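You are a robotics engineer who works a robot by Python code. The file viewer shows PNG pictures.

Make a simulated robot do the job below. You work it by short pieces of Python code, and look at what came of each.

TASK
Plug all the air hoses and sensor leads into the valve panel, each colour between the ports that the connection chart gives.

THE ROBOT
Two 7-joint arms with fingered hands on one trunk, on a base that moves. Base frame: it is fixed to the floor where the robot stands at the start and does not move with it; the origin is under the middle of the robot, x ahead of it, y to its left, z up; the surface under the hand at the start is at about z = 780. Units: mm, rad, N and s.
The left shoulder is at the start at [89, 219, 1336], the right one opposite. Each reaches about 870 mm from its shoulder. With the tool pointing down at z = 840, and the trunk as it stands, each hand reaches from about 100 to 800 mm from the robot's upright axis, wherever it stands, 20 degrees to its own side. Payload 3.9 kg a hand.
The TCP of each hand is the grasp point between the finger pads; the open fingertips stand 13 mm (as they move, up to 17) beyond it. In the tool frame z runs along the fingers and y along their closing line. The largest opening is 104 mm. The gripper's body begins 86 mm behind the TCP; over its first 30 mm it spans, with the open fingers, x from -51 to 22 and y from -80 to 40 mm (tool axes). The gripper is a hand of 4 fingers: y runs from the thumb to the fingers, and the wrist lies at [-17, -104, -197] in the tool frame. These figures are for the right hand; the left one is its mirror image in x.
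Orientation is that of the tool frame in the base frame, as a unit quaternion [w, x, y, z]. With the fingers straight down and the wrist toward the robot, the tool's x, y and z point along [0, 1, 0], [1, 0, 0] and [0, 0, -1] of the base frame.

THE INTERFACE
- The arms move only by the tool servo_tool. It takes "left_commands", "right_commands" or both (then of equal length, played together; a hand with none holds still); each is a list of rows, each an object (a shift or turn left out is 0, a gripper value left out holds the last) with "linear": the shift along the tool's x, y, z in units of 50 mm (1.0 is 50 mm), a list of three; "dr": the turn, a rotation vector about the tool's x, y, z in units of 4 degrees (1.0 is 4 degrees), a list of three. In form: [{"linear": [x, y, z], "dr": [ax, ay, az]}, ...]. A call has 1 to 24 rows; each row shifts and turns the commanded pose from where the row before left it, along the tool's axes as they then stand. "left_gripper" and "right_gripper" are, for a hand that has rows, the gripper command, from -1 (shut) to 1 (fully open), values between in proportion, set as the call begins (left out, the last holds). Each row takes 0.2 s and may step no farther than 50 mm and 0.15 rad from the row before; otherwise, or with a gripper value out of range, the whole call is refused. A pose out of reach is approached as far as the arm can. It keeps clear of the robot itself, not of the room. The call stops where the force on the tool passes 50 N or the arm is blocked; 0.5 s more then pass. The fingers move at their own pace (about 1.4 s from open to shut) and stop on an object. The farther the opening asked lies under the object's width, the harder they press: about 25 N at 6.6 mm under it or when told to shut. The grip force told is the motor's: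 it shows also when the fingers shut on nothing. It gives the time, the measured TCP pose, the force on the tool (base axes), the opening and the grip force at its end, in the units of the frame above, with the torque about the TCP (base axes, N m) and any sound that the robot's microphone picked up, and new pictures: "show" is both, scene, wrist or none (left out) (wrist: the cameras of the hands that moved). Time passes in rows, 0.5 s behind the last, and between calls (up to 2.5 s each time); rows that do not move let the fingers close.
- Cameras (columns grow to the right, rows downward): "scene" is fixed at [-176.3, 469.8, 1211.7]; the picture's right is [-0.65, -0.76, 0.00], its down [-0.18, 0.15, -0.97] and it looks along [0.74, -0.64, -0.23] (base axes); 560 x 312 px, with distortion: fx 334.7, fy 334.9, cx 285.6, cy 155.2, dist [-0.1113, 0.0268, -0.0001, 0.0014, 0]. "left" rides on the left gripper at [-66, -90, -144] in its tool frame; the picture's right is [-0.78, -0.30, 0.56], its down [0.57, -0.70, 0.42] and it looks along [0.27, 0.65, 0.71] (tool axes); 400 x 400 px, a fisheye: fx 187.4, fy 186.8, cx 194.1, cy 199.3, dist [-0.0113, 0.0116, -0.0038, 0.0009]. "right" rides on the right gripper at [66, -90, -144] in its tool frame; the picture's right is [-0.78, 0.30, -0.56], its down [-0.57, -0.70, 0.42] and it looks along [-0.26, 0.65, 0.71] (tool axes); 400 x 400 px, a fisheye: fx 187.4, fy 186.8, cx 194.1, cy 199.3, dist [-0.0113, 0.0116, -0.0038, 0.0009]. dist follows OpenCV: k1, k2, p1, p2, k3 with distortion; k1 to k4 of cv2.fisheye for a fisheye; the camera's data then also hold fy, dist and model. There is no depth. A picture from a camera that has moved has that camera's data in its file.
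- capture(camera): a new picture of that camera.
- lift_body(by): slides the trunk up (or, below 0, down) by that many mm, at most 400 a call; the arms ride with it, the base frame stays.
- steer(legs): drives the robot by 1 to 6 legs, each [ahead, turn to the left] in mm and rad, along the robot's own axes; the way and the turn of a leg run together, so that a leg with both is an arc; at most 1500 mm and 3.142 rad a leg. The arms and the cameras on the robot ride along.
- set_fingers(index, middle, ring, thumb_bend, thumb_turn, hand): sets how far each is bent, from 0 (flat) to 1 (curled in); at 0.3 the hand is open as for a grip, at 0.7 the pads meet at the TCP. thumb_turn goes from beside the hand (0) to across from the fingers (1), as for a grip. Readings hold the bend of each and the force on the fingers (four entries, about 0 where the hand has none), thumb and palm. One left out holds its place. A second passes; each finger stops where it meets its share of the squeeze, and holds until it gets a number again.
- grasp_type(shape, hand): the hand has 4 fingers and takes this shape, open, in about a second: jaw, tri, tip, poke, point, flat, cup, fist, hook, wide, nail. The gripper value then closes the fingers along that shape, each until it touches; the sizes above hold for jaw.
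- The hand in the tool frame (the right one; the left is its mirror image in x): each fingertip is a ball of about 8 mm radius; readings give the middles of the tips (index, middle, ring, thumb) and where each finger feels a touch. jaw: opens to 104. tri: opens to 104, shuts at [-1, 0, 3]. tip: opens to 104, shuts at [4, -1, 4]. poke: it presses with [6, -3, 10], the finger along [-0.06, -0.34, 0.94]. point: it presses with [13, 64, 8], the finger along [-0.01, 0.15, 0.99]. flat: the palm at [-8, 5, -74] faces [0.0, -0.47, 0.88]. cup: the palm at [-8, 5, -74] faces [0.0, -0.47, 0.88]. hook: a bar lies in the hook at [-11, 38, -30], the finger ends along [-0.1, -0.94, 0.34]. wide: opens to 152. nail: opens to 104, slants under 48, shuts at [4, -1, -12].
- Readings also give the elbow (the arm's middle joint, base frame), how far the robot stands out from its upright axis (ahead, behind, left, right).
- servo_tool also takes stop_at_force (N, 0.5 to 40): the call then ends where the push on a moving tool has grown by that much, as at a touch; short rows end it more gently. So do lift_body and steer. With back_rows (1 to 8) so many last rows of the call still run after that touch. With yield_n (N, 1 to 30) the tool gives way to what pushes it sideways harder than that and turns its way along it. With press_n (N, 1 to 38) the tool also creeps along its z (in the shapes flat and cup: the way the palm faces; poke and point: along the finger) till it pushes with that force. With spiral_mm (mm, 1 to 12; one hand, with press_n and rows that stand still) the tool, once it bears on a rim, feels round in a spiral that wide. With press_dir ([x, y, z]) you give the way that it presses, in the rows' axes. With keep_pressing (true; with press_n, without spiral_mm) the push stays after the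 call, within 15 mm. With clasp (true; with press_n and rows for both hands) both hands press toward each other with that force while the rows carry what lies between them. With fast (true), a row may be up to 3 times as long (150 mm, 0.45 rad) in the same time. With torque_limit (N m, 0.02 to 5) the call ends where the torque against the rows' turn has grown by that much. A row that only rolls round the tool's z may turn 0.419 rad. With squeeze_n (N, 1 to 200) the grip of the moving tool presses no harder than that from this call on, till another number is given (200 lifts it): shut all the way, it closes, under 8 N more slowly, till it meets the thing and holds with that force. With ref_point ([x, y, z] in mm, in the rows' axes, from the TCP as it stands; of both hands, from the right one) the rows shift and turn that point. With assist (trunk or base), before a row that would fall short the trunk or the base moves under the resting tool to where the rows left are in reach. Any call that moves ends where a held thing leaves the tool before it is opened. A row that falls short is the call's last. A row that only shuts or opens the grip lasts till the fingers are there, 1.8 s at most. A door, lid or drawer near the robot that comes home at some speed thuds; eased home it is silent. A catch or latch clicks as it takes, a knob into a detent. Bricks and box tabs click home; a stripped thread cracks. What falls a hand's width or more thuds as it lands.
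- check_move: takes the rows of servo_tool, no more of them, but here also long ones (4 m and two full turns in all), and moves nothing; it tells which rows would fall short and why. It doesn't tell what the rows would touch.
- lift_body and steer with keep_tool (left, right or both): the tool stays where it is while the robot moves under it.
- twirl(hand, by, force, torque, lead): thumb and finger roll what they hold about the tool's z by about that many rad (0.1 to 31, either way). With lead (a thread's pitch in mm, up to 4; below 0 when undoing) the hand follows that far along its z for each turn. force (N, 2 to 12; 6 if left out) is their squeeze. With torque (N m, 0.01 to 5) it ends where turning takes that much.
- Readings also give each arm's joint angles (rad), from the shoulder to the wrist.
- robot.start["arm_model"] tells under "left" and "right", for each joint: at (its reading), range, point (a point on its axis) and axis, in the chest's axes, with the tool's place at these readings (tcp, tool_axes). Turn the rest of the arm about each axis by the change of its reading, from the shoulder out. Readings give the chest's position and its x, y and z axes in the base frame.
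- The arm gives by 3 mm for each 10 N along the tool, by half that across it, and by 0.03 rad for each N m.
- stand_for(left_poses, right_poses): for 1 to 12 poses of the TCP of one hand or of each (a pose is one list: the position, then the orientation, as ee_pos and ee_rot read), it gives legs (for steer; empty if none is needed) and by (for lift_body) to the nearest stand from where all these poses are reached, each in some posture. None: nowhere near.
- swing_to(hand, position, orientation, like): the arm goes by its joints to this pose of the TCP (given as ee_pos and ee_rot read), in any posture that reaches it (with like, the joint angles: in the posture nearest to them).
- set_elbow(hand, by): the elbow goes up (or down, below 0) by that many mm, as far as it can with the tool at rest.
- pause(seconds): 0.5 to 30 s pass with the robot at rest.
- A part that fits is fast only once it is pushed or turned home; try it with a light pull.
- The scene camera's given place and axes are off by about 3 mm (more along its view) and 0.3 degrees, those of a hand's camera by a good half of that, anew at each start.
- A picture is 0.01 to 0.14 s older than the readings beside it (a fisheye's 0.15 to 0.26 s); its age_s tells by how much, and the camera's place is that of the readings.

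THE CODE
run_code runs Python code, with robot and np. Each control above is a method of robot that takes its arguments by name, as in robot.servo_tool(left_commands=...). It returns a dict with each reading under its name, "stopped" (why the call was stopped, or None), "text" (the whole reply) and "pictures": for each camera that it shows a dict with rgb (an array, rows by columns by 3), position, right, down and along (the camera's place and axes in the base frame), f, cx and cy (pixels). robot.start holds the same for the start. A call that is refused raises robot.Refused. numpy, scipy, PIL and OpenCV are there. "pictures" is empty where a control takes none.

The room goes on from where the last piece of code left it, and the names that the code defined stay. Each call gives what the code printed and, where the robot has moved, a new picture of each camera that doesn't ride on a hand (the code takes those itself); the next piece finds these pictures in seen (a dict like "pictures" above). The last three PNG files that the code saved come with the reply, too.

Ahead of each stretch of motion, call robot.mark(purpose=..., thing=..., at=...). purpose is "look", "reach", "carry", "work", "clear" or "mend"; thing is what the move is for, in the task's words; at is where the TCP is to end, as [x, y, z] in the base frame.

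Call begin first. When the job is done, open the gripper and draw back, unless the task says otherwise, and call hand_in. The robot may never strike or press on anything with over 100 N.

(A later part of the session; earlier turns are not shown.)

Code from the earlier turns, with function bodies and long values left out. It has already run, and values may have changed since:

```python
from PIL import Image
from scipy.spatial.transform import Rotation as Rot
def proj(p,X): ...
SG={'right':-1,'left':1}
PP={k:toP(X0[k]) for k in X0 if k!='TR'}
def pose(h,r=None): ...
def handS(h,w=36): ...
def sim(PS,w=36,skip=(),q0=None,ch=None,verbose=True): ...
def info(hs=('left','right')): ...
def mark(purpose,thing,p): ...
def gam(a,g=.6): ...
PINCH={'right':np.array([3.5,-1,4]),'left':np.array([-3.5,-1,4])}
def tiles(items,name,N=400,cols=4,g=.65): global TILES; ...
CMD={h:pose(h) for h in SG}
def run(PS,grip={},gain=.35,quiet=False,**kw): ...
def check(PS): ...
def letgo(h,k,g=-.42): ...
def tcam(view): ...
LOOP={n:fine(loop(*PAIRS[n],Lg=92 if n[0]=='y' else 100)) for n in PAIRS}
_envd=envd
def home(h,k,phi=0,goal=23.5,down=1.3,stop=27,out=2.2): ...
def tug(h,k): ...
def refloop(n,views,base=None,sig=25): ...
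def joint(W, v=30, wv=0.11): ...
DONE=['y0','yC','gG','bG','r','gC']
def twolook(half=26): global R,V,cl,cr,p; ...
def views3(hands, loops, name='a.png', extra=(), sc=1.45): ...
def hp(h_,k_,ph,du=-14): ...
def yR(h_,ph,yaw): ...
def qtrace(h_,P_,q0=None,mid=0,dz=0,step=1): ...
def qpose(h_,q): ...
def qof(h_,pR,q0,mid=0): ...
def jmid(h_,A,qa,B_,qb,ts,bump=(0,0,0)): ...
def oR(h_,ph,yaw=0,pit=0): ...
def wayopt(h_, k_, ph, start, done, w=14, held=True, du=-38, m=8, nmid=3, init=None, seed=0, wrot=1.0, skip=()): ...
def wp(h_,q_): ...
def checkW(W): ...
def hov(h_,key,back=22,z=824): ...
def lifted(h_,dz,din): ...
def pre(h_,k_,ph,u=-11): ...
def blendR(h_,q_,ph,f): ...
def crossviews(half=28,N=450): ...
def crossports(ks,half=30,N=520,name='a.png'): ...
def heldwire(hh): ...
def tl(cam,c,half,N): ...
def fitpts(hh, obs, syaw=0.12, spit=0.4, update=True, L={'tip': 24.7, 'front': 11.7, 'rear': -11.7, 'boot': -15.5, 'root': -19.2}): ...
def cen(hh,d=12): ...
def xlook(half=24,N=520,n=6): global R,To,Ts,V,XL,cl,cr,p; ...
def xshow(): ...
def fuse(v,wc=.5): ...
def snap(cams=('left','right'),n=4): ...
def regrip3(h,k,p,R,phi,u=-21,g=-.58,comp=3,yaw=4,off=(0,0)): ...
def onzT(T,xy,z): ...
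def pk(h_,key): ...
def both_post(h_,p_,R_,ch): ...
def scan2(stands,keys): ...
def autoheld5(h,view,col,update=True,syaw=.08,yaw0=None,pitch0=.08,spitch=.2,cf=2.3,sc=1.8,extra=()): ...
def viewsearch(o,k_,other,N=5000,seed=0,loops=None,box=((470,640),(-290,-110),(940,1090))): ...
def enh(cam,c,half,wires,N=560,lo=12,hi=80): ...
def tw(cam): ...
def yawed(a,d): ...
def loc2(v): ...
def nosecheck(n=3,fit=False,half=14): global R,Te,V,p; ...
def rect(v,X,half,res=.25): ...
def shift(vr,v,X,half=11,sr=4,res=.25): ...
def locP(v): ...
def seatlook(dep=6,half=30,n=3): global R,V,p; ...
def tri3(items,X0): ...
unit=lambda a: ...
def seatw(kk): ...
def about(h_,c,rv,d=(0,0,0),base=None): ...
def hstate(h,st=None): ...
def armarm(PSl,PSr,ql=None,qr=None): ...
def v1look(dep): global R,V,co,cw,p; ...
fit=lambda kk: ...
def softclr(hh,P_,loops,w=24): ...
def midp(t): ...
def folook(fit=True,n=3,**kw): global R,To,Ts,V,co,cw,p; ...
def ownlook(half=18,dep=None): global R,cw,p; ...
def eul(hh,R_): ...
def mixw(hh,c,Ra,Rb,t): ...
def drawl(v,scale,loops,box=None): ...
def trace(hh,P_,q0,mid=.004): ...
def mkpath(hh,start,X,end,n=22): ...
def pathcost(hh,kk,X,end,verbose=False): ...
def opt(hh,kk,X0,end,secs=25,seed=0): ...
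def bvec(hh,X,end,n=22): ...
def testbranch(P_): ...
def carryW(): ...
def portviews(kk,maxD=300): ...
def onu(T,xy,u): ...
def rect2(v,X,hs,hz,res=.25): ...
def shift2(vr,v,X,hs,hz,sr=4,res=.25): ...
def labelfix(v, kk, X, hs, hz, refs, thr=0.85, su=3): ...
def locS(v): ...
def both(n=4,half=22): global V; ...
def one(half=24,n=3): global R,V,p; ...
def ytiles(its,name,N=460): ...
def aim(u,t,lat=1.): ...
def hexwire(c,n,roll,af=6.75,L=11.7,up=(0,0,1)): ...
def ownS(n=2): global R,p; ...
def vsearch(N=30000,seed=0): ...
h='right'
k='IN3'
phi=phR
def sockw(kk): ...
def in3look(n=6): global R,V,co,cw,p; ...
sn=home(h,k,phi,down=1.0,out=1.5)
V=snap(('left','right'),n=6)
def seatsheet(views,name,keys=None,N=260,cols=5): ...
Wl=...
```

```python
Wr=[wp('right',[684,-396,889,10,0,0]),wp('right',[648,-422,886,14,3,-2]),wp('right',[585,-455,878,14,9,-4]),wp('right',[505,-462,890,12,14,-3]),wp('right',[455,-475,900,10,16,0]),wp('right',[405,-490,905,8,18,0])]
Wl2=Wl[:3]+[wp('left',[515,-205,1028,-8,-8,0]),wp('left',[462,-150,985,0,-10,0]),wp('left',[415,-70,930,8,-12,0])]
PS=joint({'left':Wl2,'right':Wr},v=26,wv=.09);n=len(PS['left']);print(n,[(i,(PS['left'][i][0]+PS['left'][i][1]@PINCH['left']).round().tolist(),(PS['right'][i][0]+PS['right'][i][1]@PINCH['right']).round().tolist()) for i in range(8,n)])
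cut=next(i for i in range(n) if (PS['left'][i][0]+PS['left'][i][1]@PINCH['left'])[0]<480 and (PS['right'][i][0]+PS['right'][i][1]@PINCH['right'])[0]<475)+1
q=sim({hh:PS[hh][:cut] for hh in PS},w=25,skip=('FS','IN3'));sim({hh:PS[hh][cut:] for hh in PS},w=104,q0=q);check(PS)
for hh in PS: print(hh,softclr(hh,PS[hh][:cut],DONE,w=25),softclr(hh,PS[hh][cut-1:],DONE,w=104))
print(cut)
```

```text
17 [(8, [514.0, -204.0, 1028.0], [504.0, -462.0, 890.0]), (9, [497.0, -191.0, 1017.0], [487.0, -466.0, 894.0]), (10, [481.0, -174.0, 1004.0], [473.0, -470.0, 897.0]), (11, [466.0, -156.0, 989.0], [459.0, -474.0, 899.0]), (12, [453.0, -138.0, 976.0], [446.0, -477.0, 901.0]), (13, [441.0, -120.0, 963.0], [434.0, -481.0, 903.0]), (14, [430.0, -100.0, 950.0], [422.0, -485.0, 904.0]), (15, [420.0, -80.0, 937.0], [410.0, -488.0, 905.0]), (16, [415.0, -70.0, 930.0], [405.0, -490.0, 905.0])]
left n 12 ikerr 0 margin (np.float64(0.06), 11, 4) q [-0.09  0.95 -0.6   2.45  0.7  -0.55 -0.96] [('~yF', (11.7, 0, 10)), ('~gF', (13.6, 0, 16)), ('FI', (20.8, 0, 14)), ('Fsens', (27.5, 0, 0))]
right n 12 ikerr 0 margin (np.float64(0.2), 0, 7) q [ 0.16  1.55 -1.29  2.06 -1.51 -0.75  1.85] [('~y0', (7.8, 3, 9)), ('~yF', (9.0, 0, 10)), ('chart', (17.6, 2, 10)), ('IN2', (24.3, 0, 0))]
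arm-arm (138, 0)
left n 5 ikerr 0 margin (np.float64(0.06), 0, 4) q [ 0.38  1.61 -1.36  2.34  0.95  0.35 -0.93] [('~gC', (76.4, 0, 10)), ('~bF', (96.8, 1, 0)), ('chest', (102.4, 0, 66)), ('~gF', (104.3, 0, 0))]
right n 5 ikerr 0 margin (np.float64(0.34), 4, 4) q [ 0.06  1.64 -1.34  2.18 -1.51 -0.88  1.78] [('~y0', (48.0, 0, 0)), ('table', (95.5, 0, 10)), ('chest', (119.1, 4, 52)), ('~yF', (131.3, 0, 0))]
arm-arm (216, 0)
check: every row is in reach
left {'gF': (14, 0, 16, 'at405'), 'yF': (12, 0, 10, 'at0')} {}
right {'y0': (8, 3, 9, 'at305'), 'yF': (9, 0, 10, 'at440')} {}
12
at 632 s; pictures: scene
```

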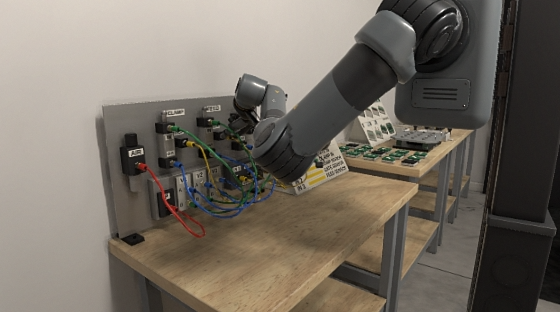

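```python
mark('clear','valve panel, all hoses and leads plugged',PS['right'][-1][0])
r=run({hh:PS[hh][:cut] for hh in PS},gain=0)
if not r['stopped'] and all(np.linalg.norm(pose(hh)[0]-PS[hh][cut-1][0])<6 for hh in PS):
    VM=snap(('left','right'),n=3)
    for v in VM.values(): v['poses']={hh:pose(hh) for hh in SG}
    r=run({hh:PS[hh][cut:] for hh in PS},grip={'left':1,'right':1},gain=0)
info()
V=snap(('scene','left','right'),n=6)
for v in V.values(): v['poses']={hh:pose(hh) for hh in SG}
Image.fromarray(np.hstack([np.array(Image.fromarray(gam(V[c]['rgb'].astype(float),.8)).resize((800,800),Image.LANCZOS)) for c in ('left','right')])).save('a.png')
Image.fromarray(gam(V['scene']['rgb'].astype(float),.85)).resize((2240,1248),Image.LANCZOS).crop((380,340,1480,1050)).save('b.png')
```

```text
left end err [0.9 0.  0.9] [-0.1  -0.06  0.18]
right end err [ 0.9  2.6 -1.3] [ 0.08 -0.22  0.24]
left end err [-1.5 -0.6  0.3] [ 0.17 -0.41  0.1 ]
right end err [-0.1  1.7  0.4] [-0.23 -0.32 -0.28]
left pinch [413.5 -70.5 930.3] F [-0.5 -0.2 -0.4] w 94.1 gf 0.0 tips [-11.8, 54.3, 4.6] [-0.4, -60.7, 0.8] ff [0.0, 0.0, 0.1, 0.1, 0.0, 0.0] q [ 0.3   1.6  -1.27  2.34  0.9   0.34 -0.91]
right pinch [ 405.  -488.4  905.4] F [-0.6  0.3  0. ] w 96.9 gf 0.0 tips [12.0, 57.2, 3.2] [-0.5, -60.1, 0.6] ff [0.1, 0.0, 0.0, 0.0, 0.0, 0.0] q [ 0.06  1.63 -1.34  2.18 -1.5  -0.89  1.76]
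at 642 s; pictures: scene, a.png, b.png
```

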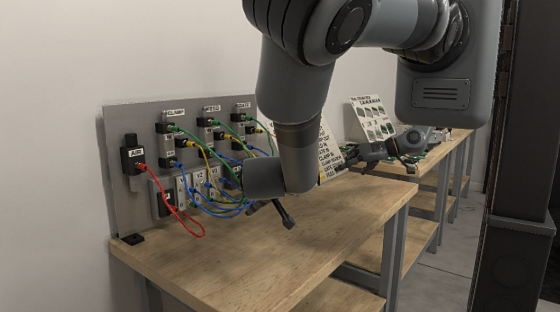

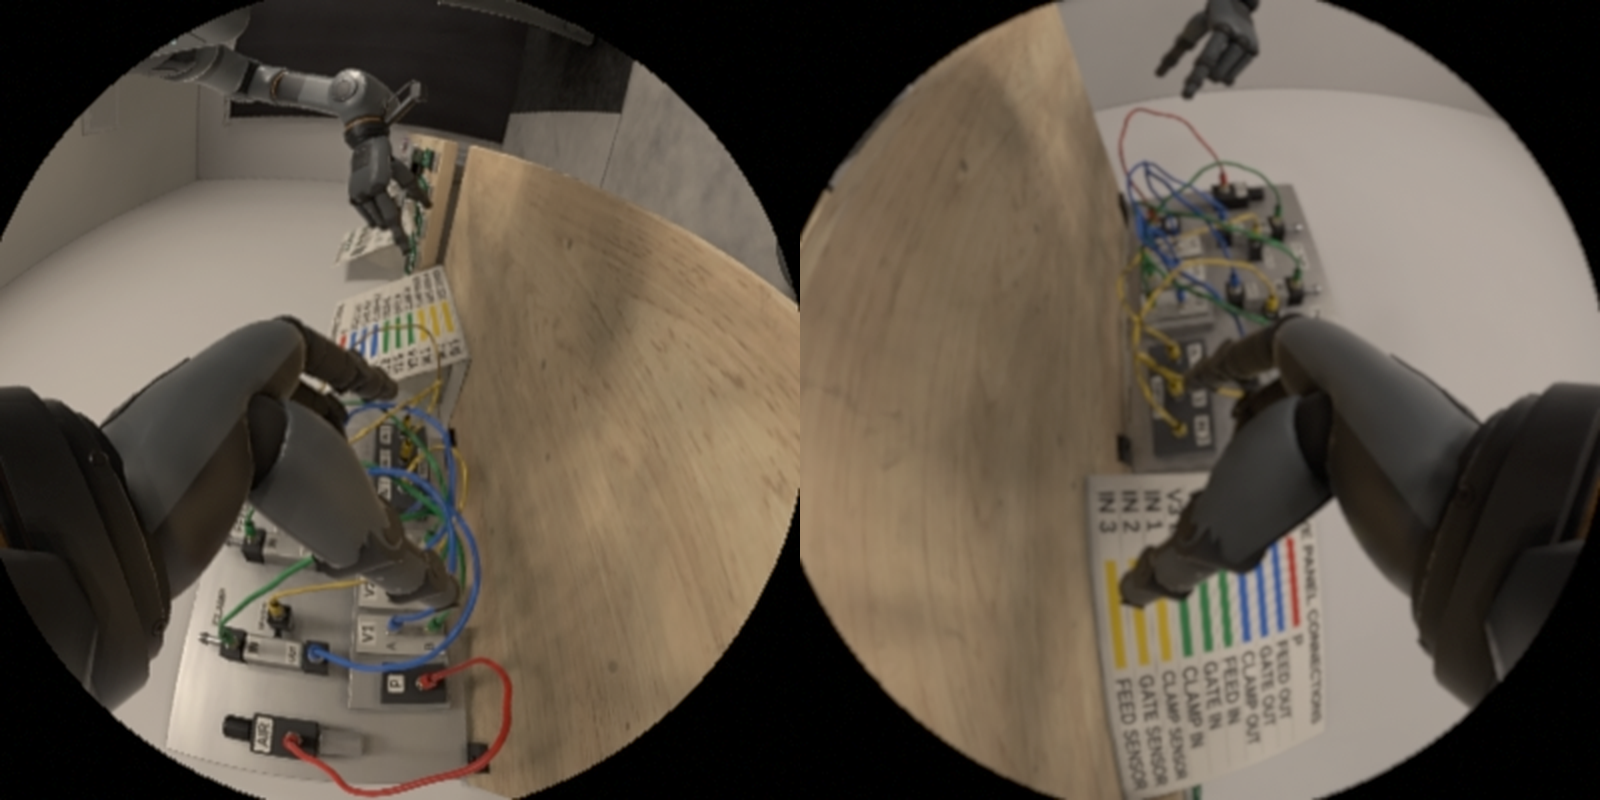

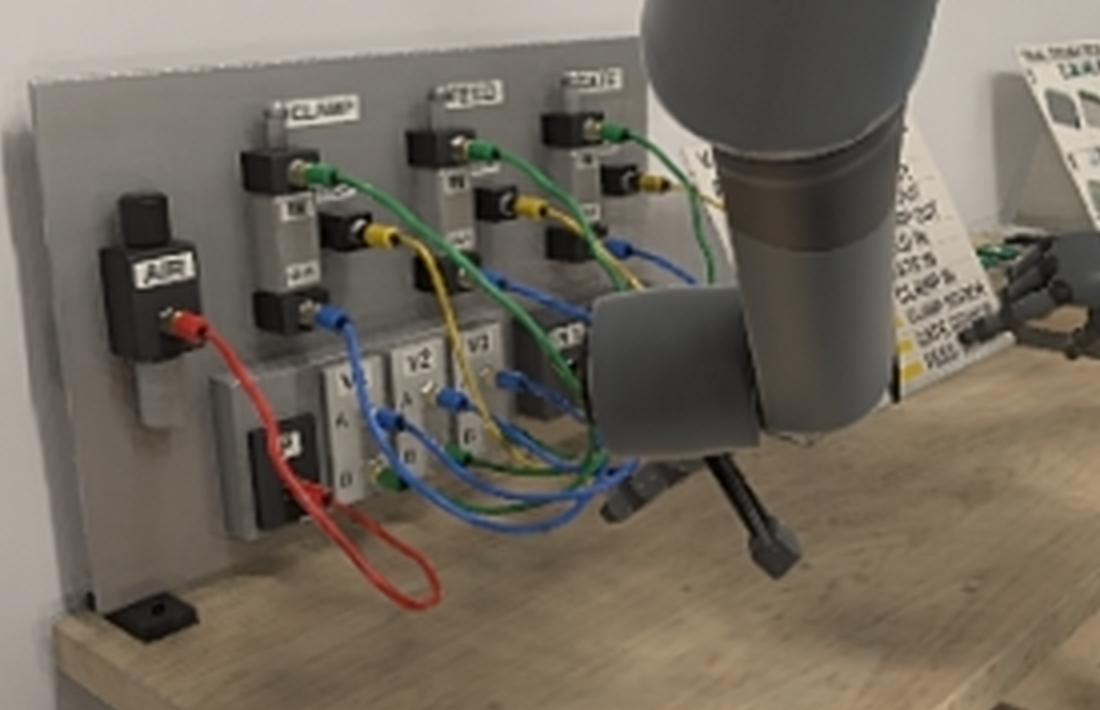

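```python
for v in list(VM.values())+[V['left'],V['right']]: loc2(v)
seatsheet(list(VM.values())+list(V.values()),'a.png',N=300)
sc=tcam(V['scene']);tiles([(sc,PP[kk]-[10,0,0],30,seatw(kk),kk) for kk in ('AIR','P','CI','CO','FI','GI','FS','V1A')]+[(tcam(VM[c]),PP[kk]-[10,0,0],28,seatw(kk),kk+c[0]) for c,kk in (('left','FS'),('left','IN3'),('right','IN3'),('left','V1A'))],'b.png',N=330,cols=4,g=.65)
```

```text
loc v442 [0. 0. 0. 0. 0. 0.] {} rms 0.0
loc v443 [0. 0. 0. 0. 0. 0.] {} rms 0.0
loc v445 [0. 0. 0. 0. 0. 0.] {} rms 0.0
loc v446 [0. 0. 0. 0. 0. 0.] {} rms 0.0
at 642 s; pictures: a.png, b.png
```

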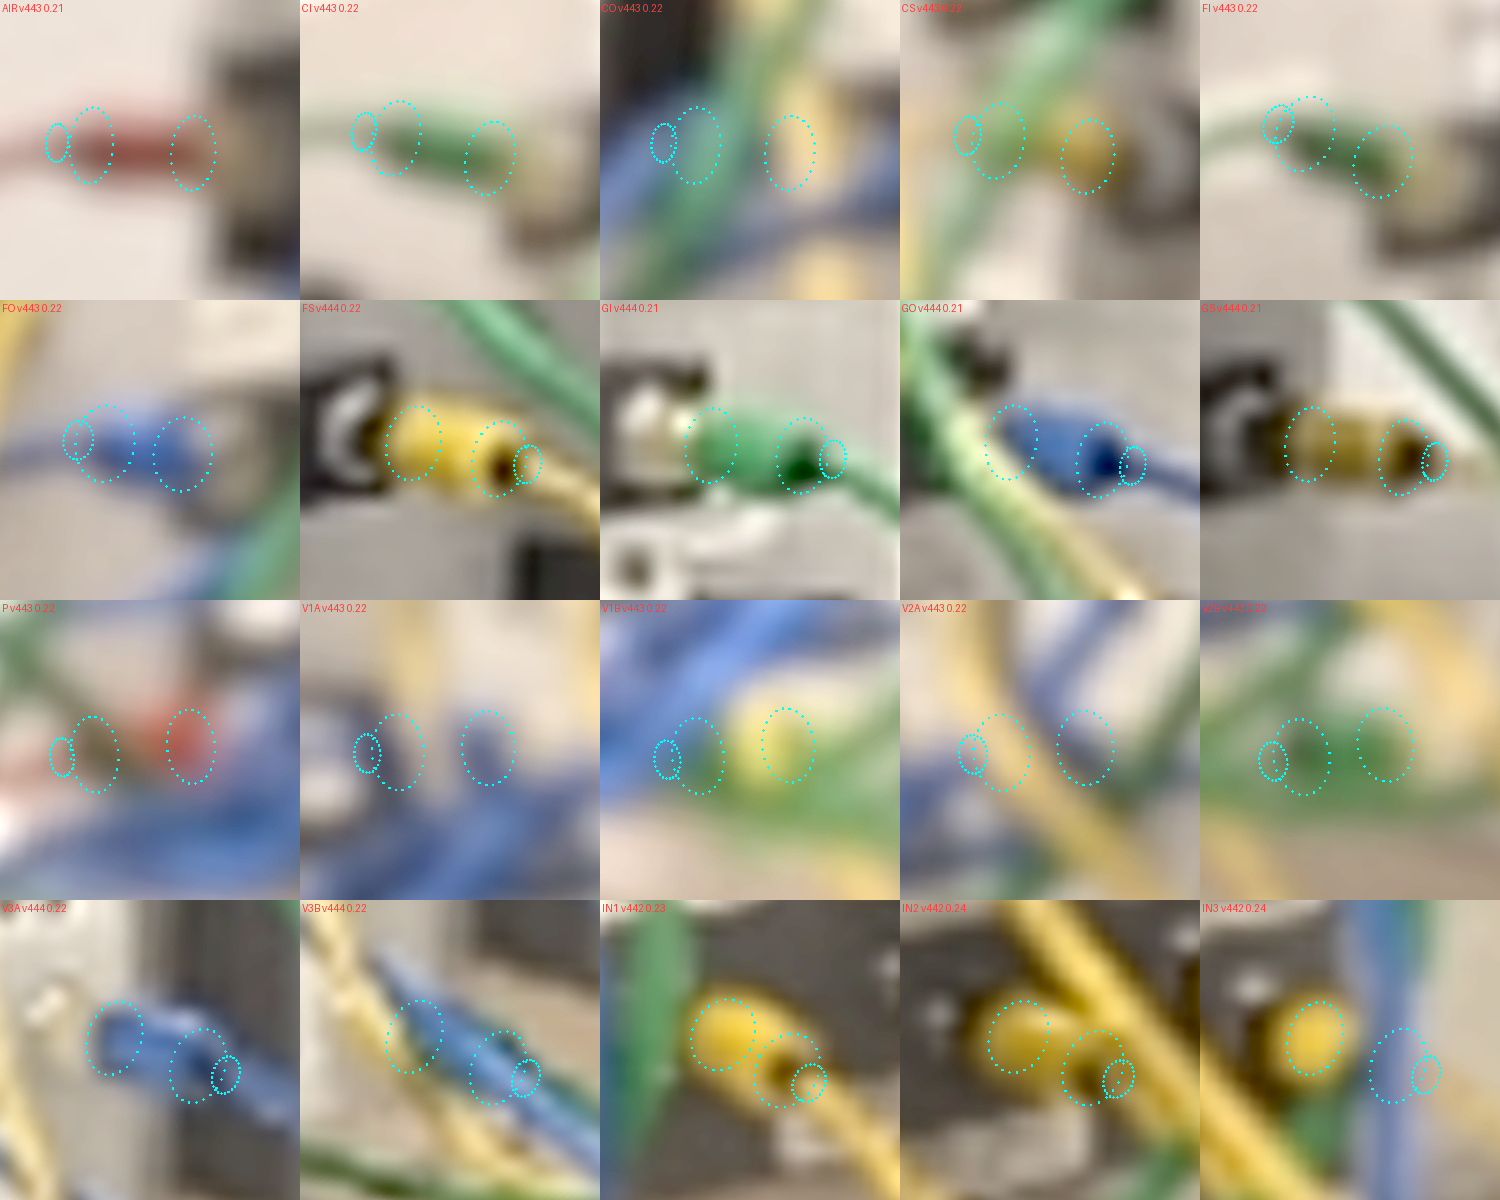

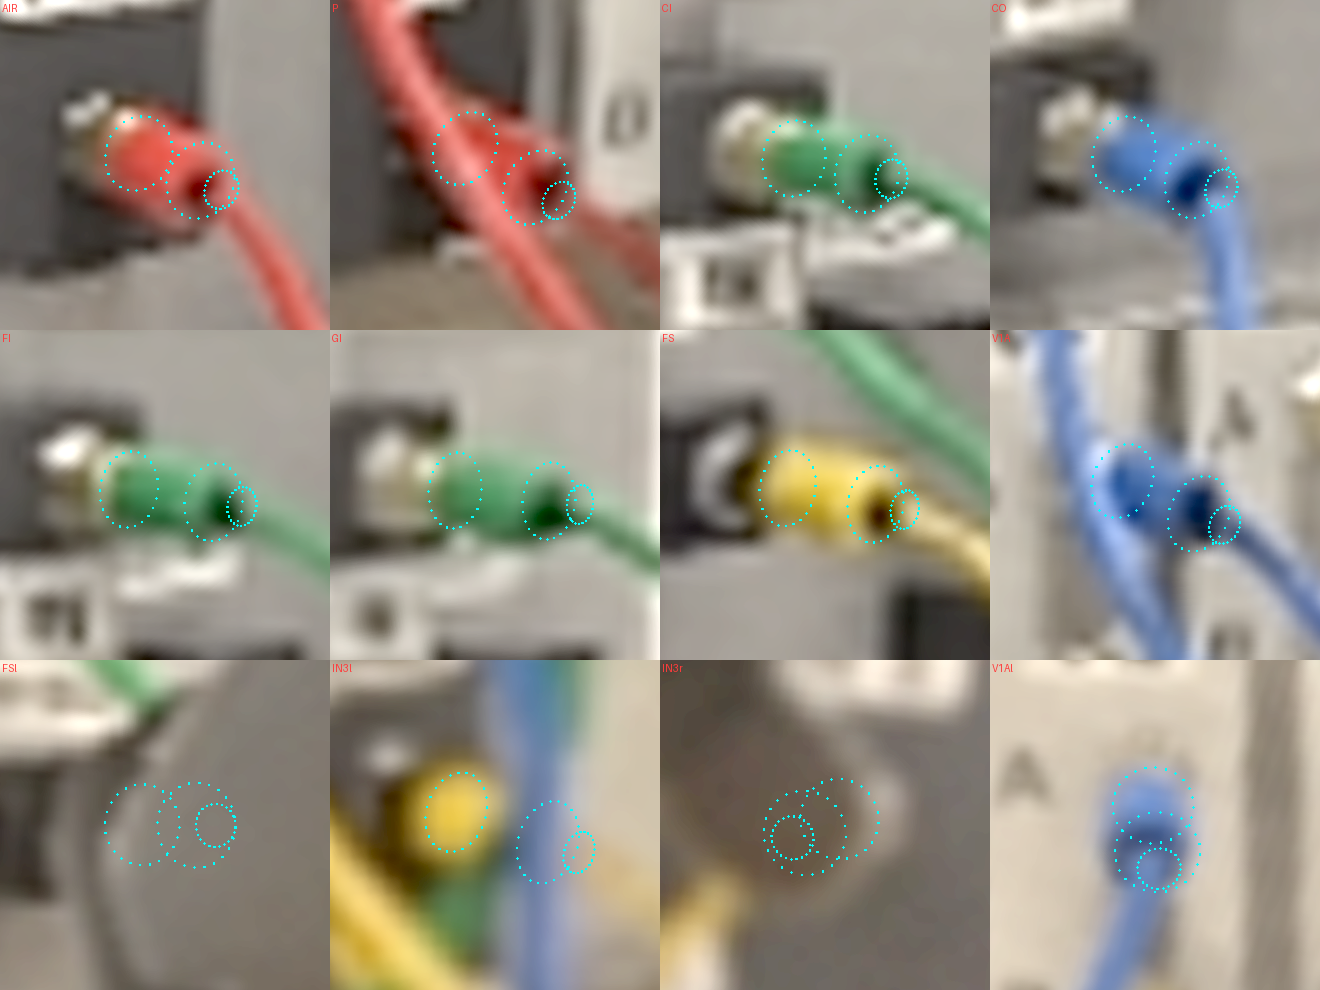

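Request:
hand_in()

```text
Handed in.
```

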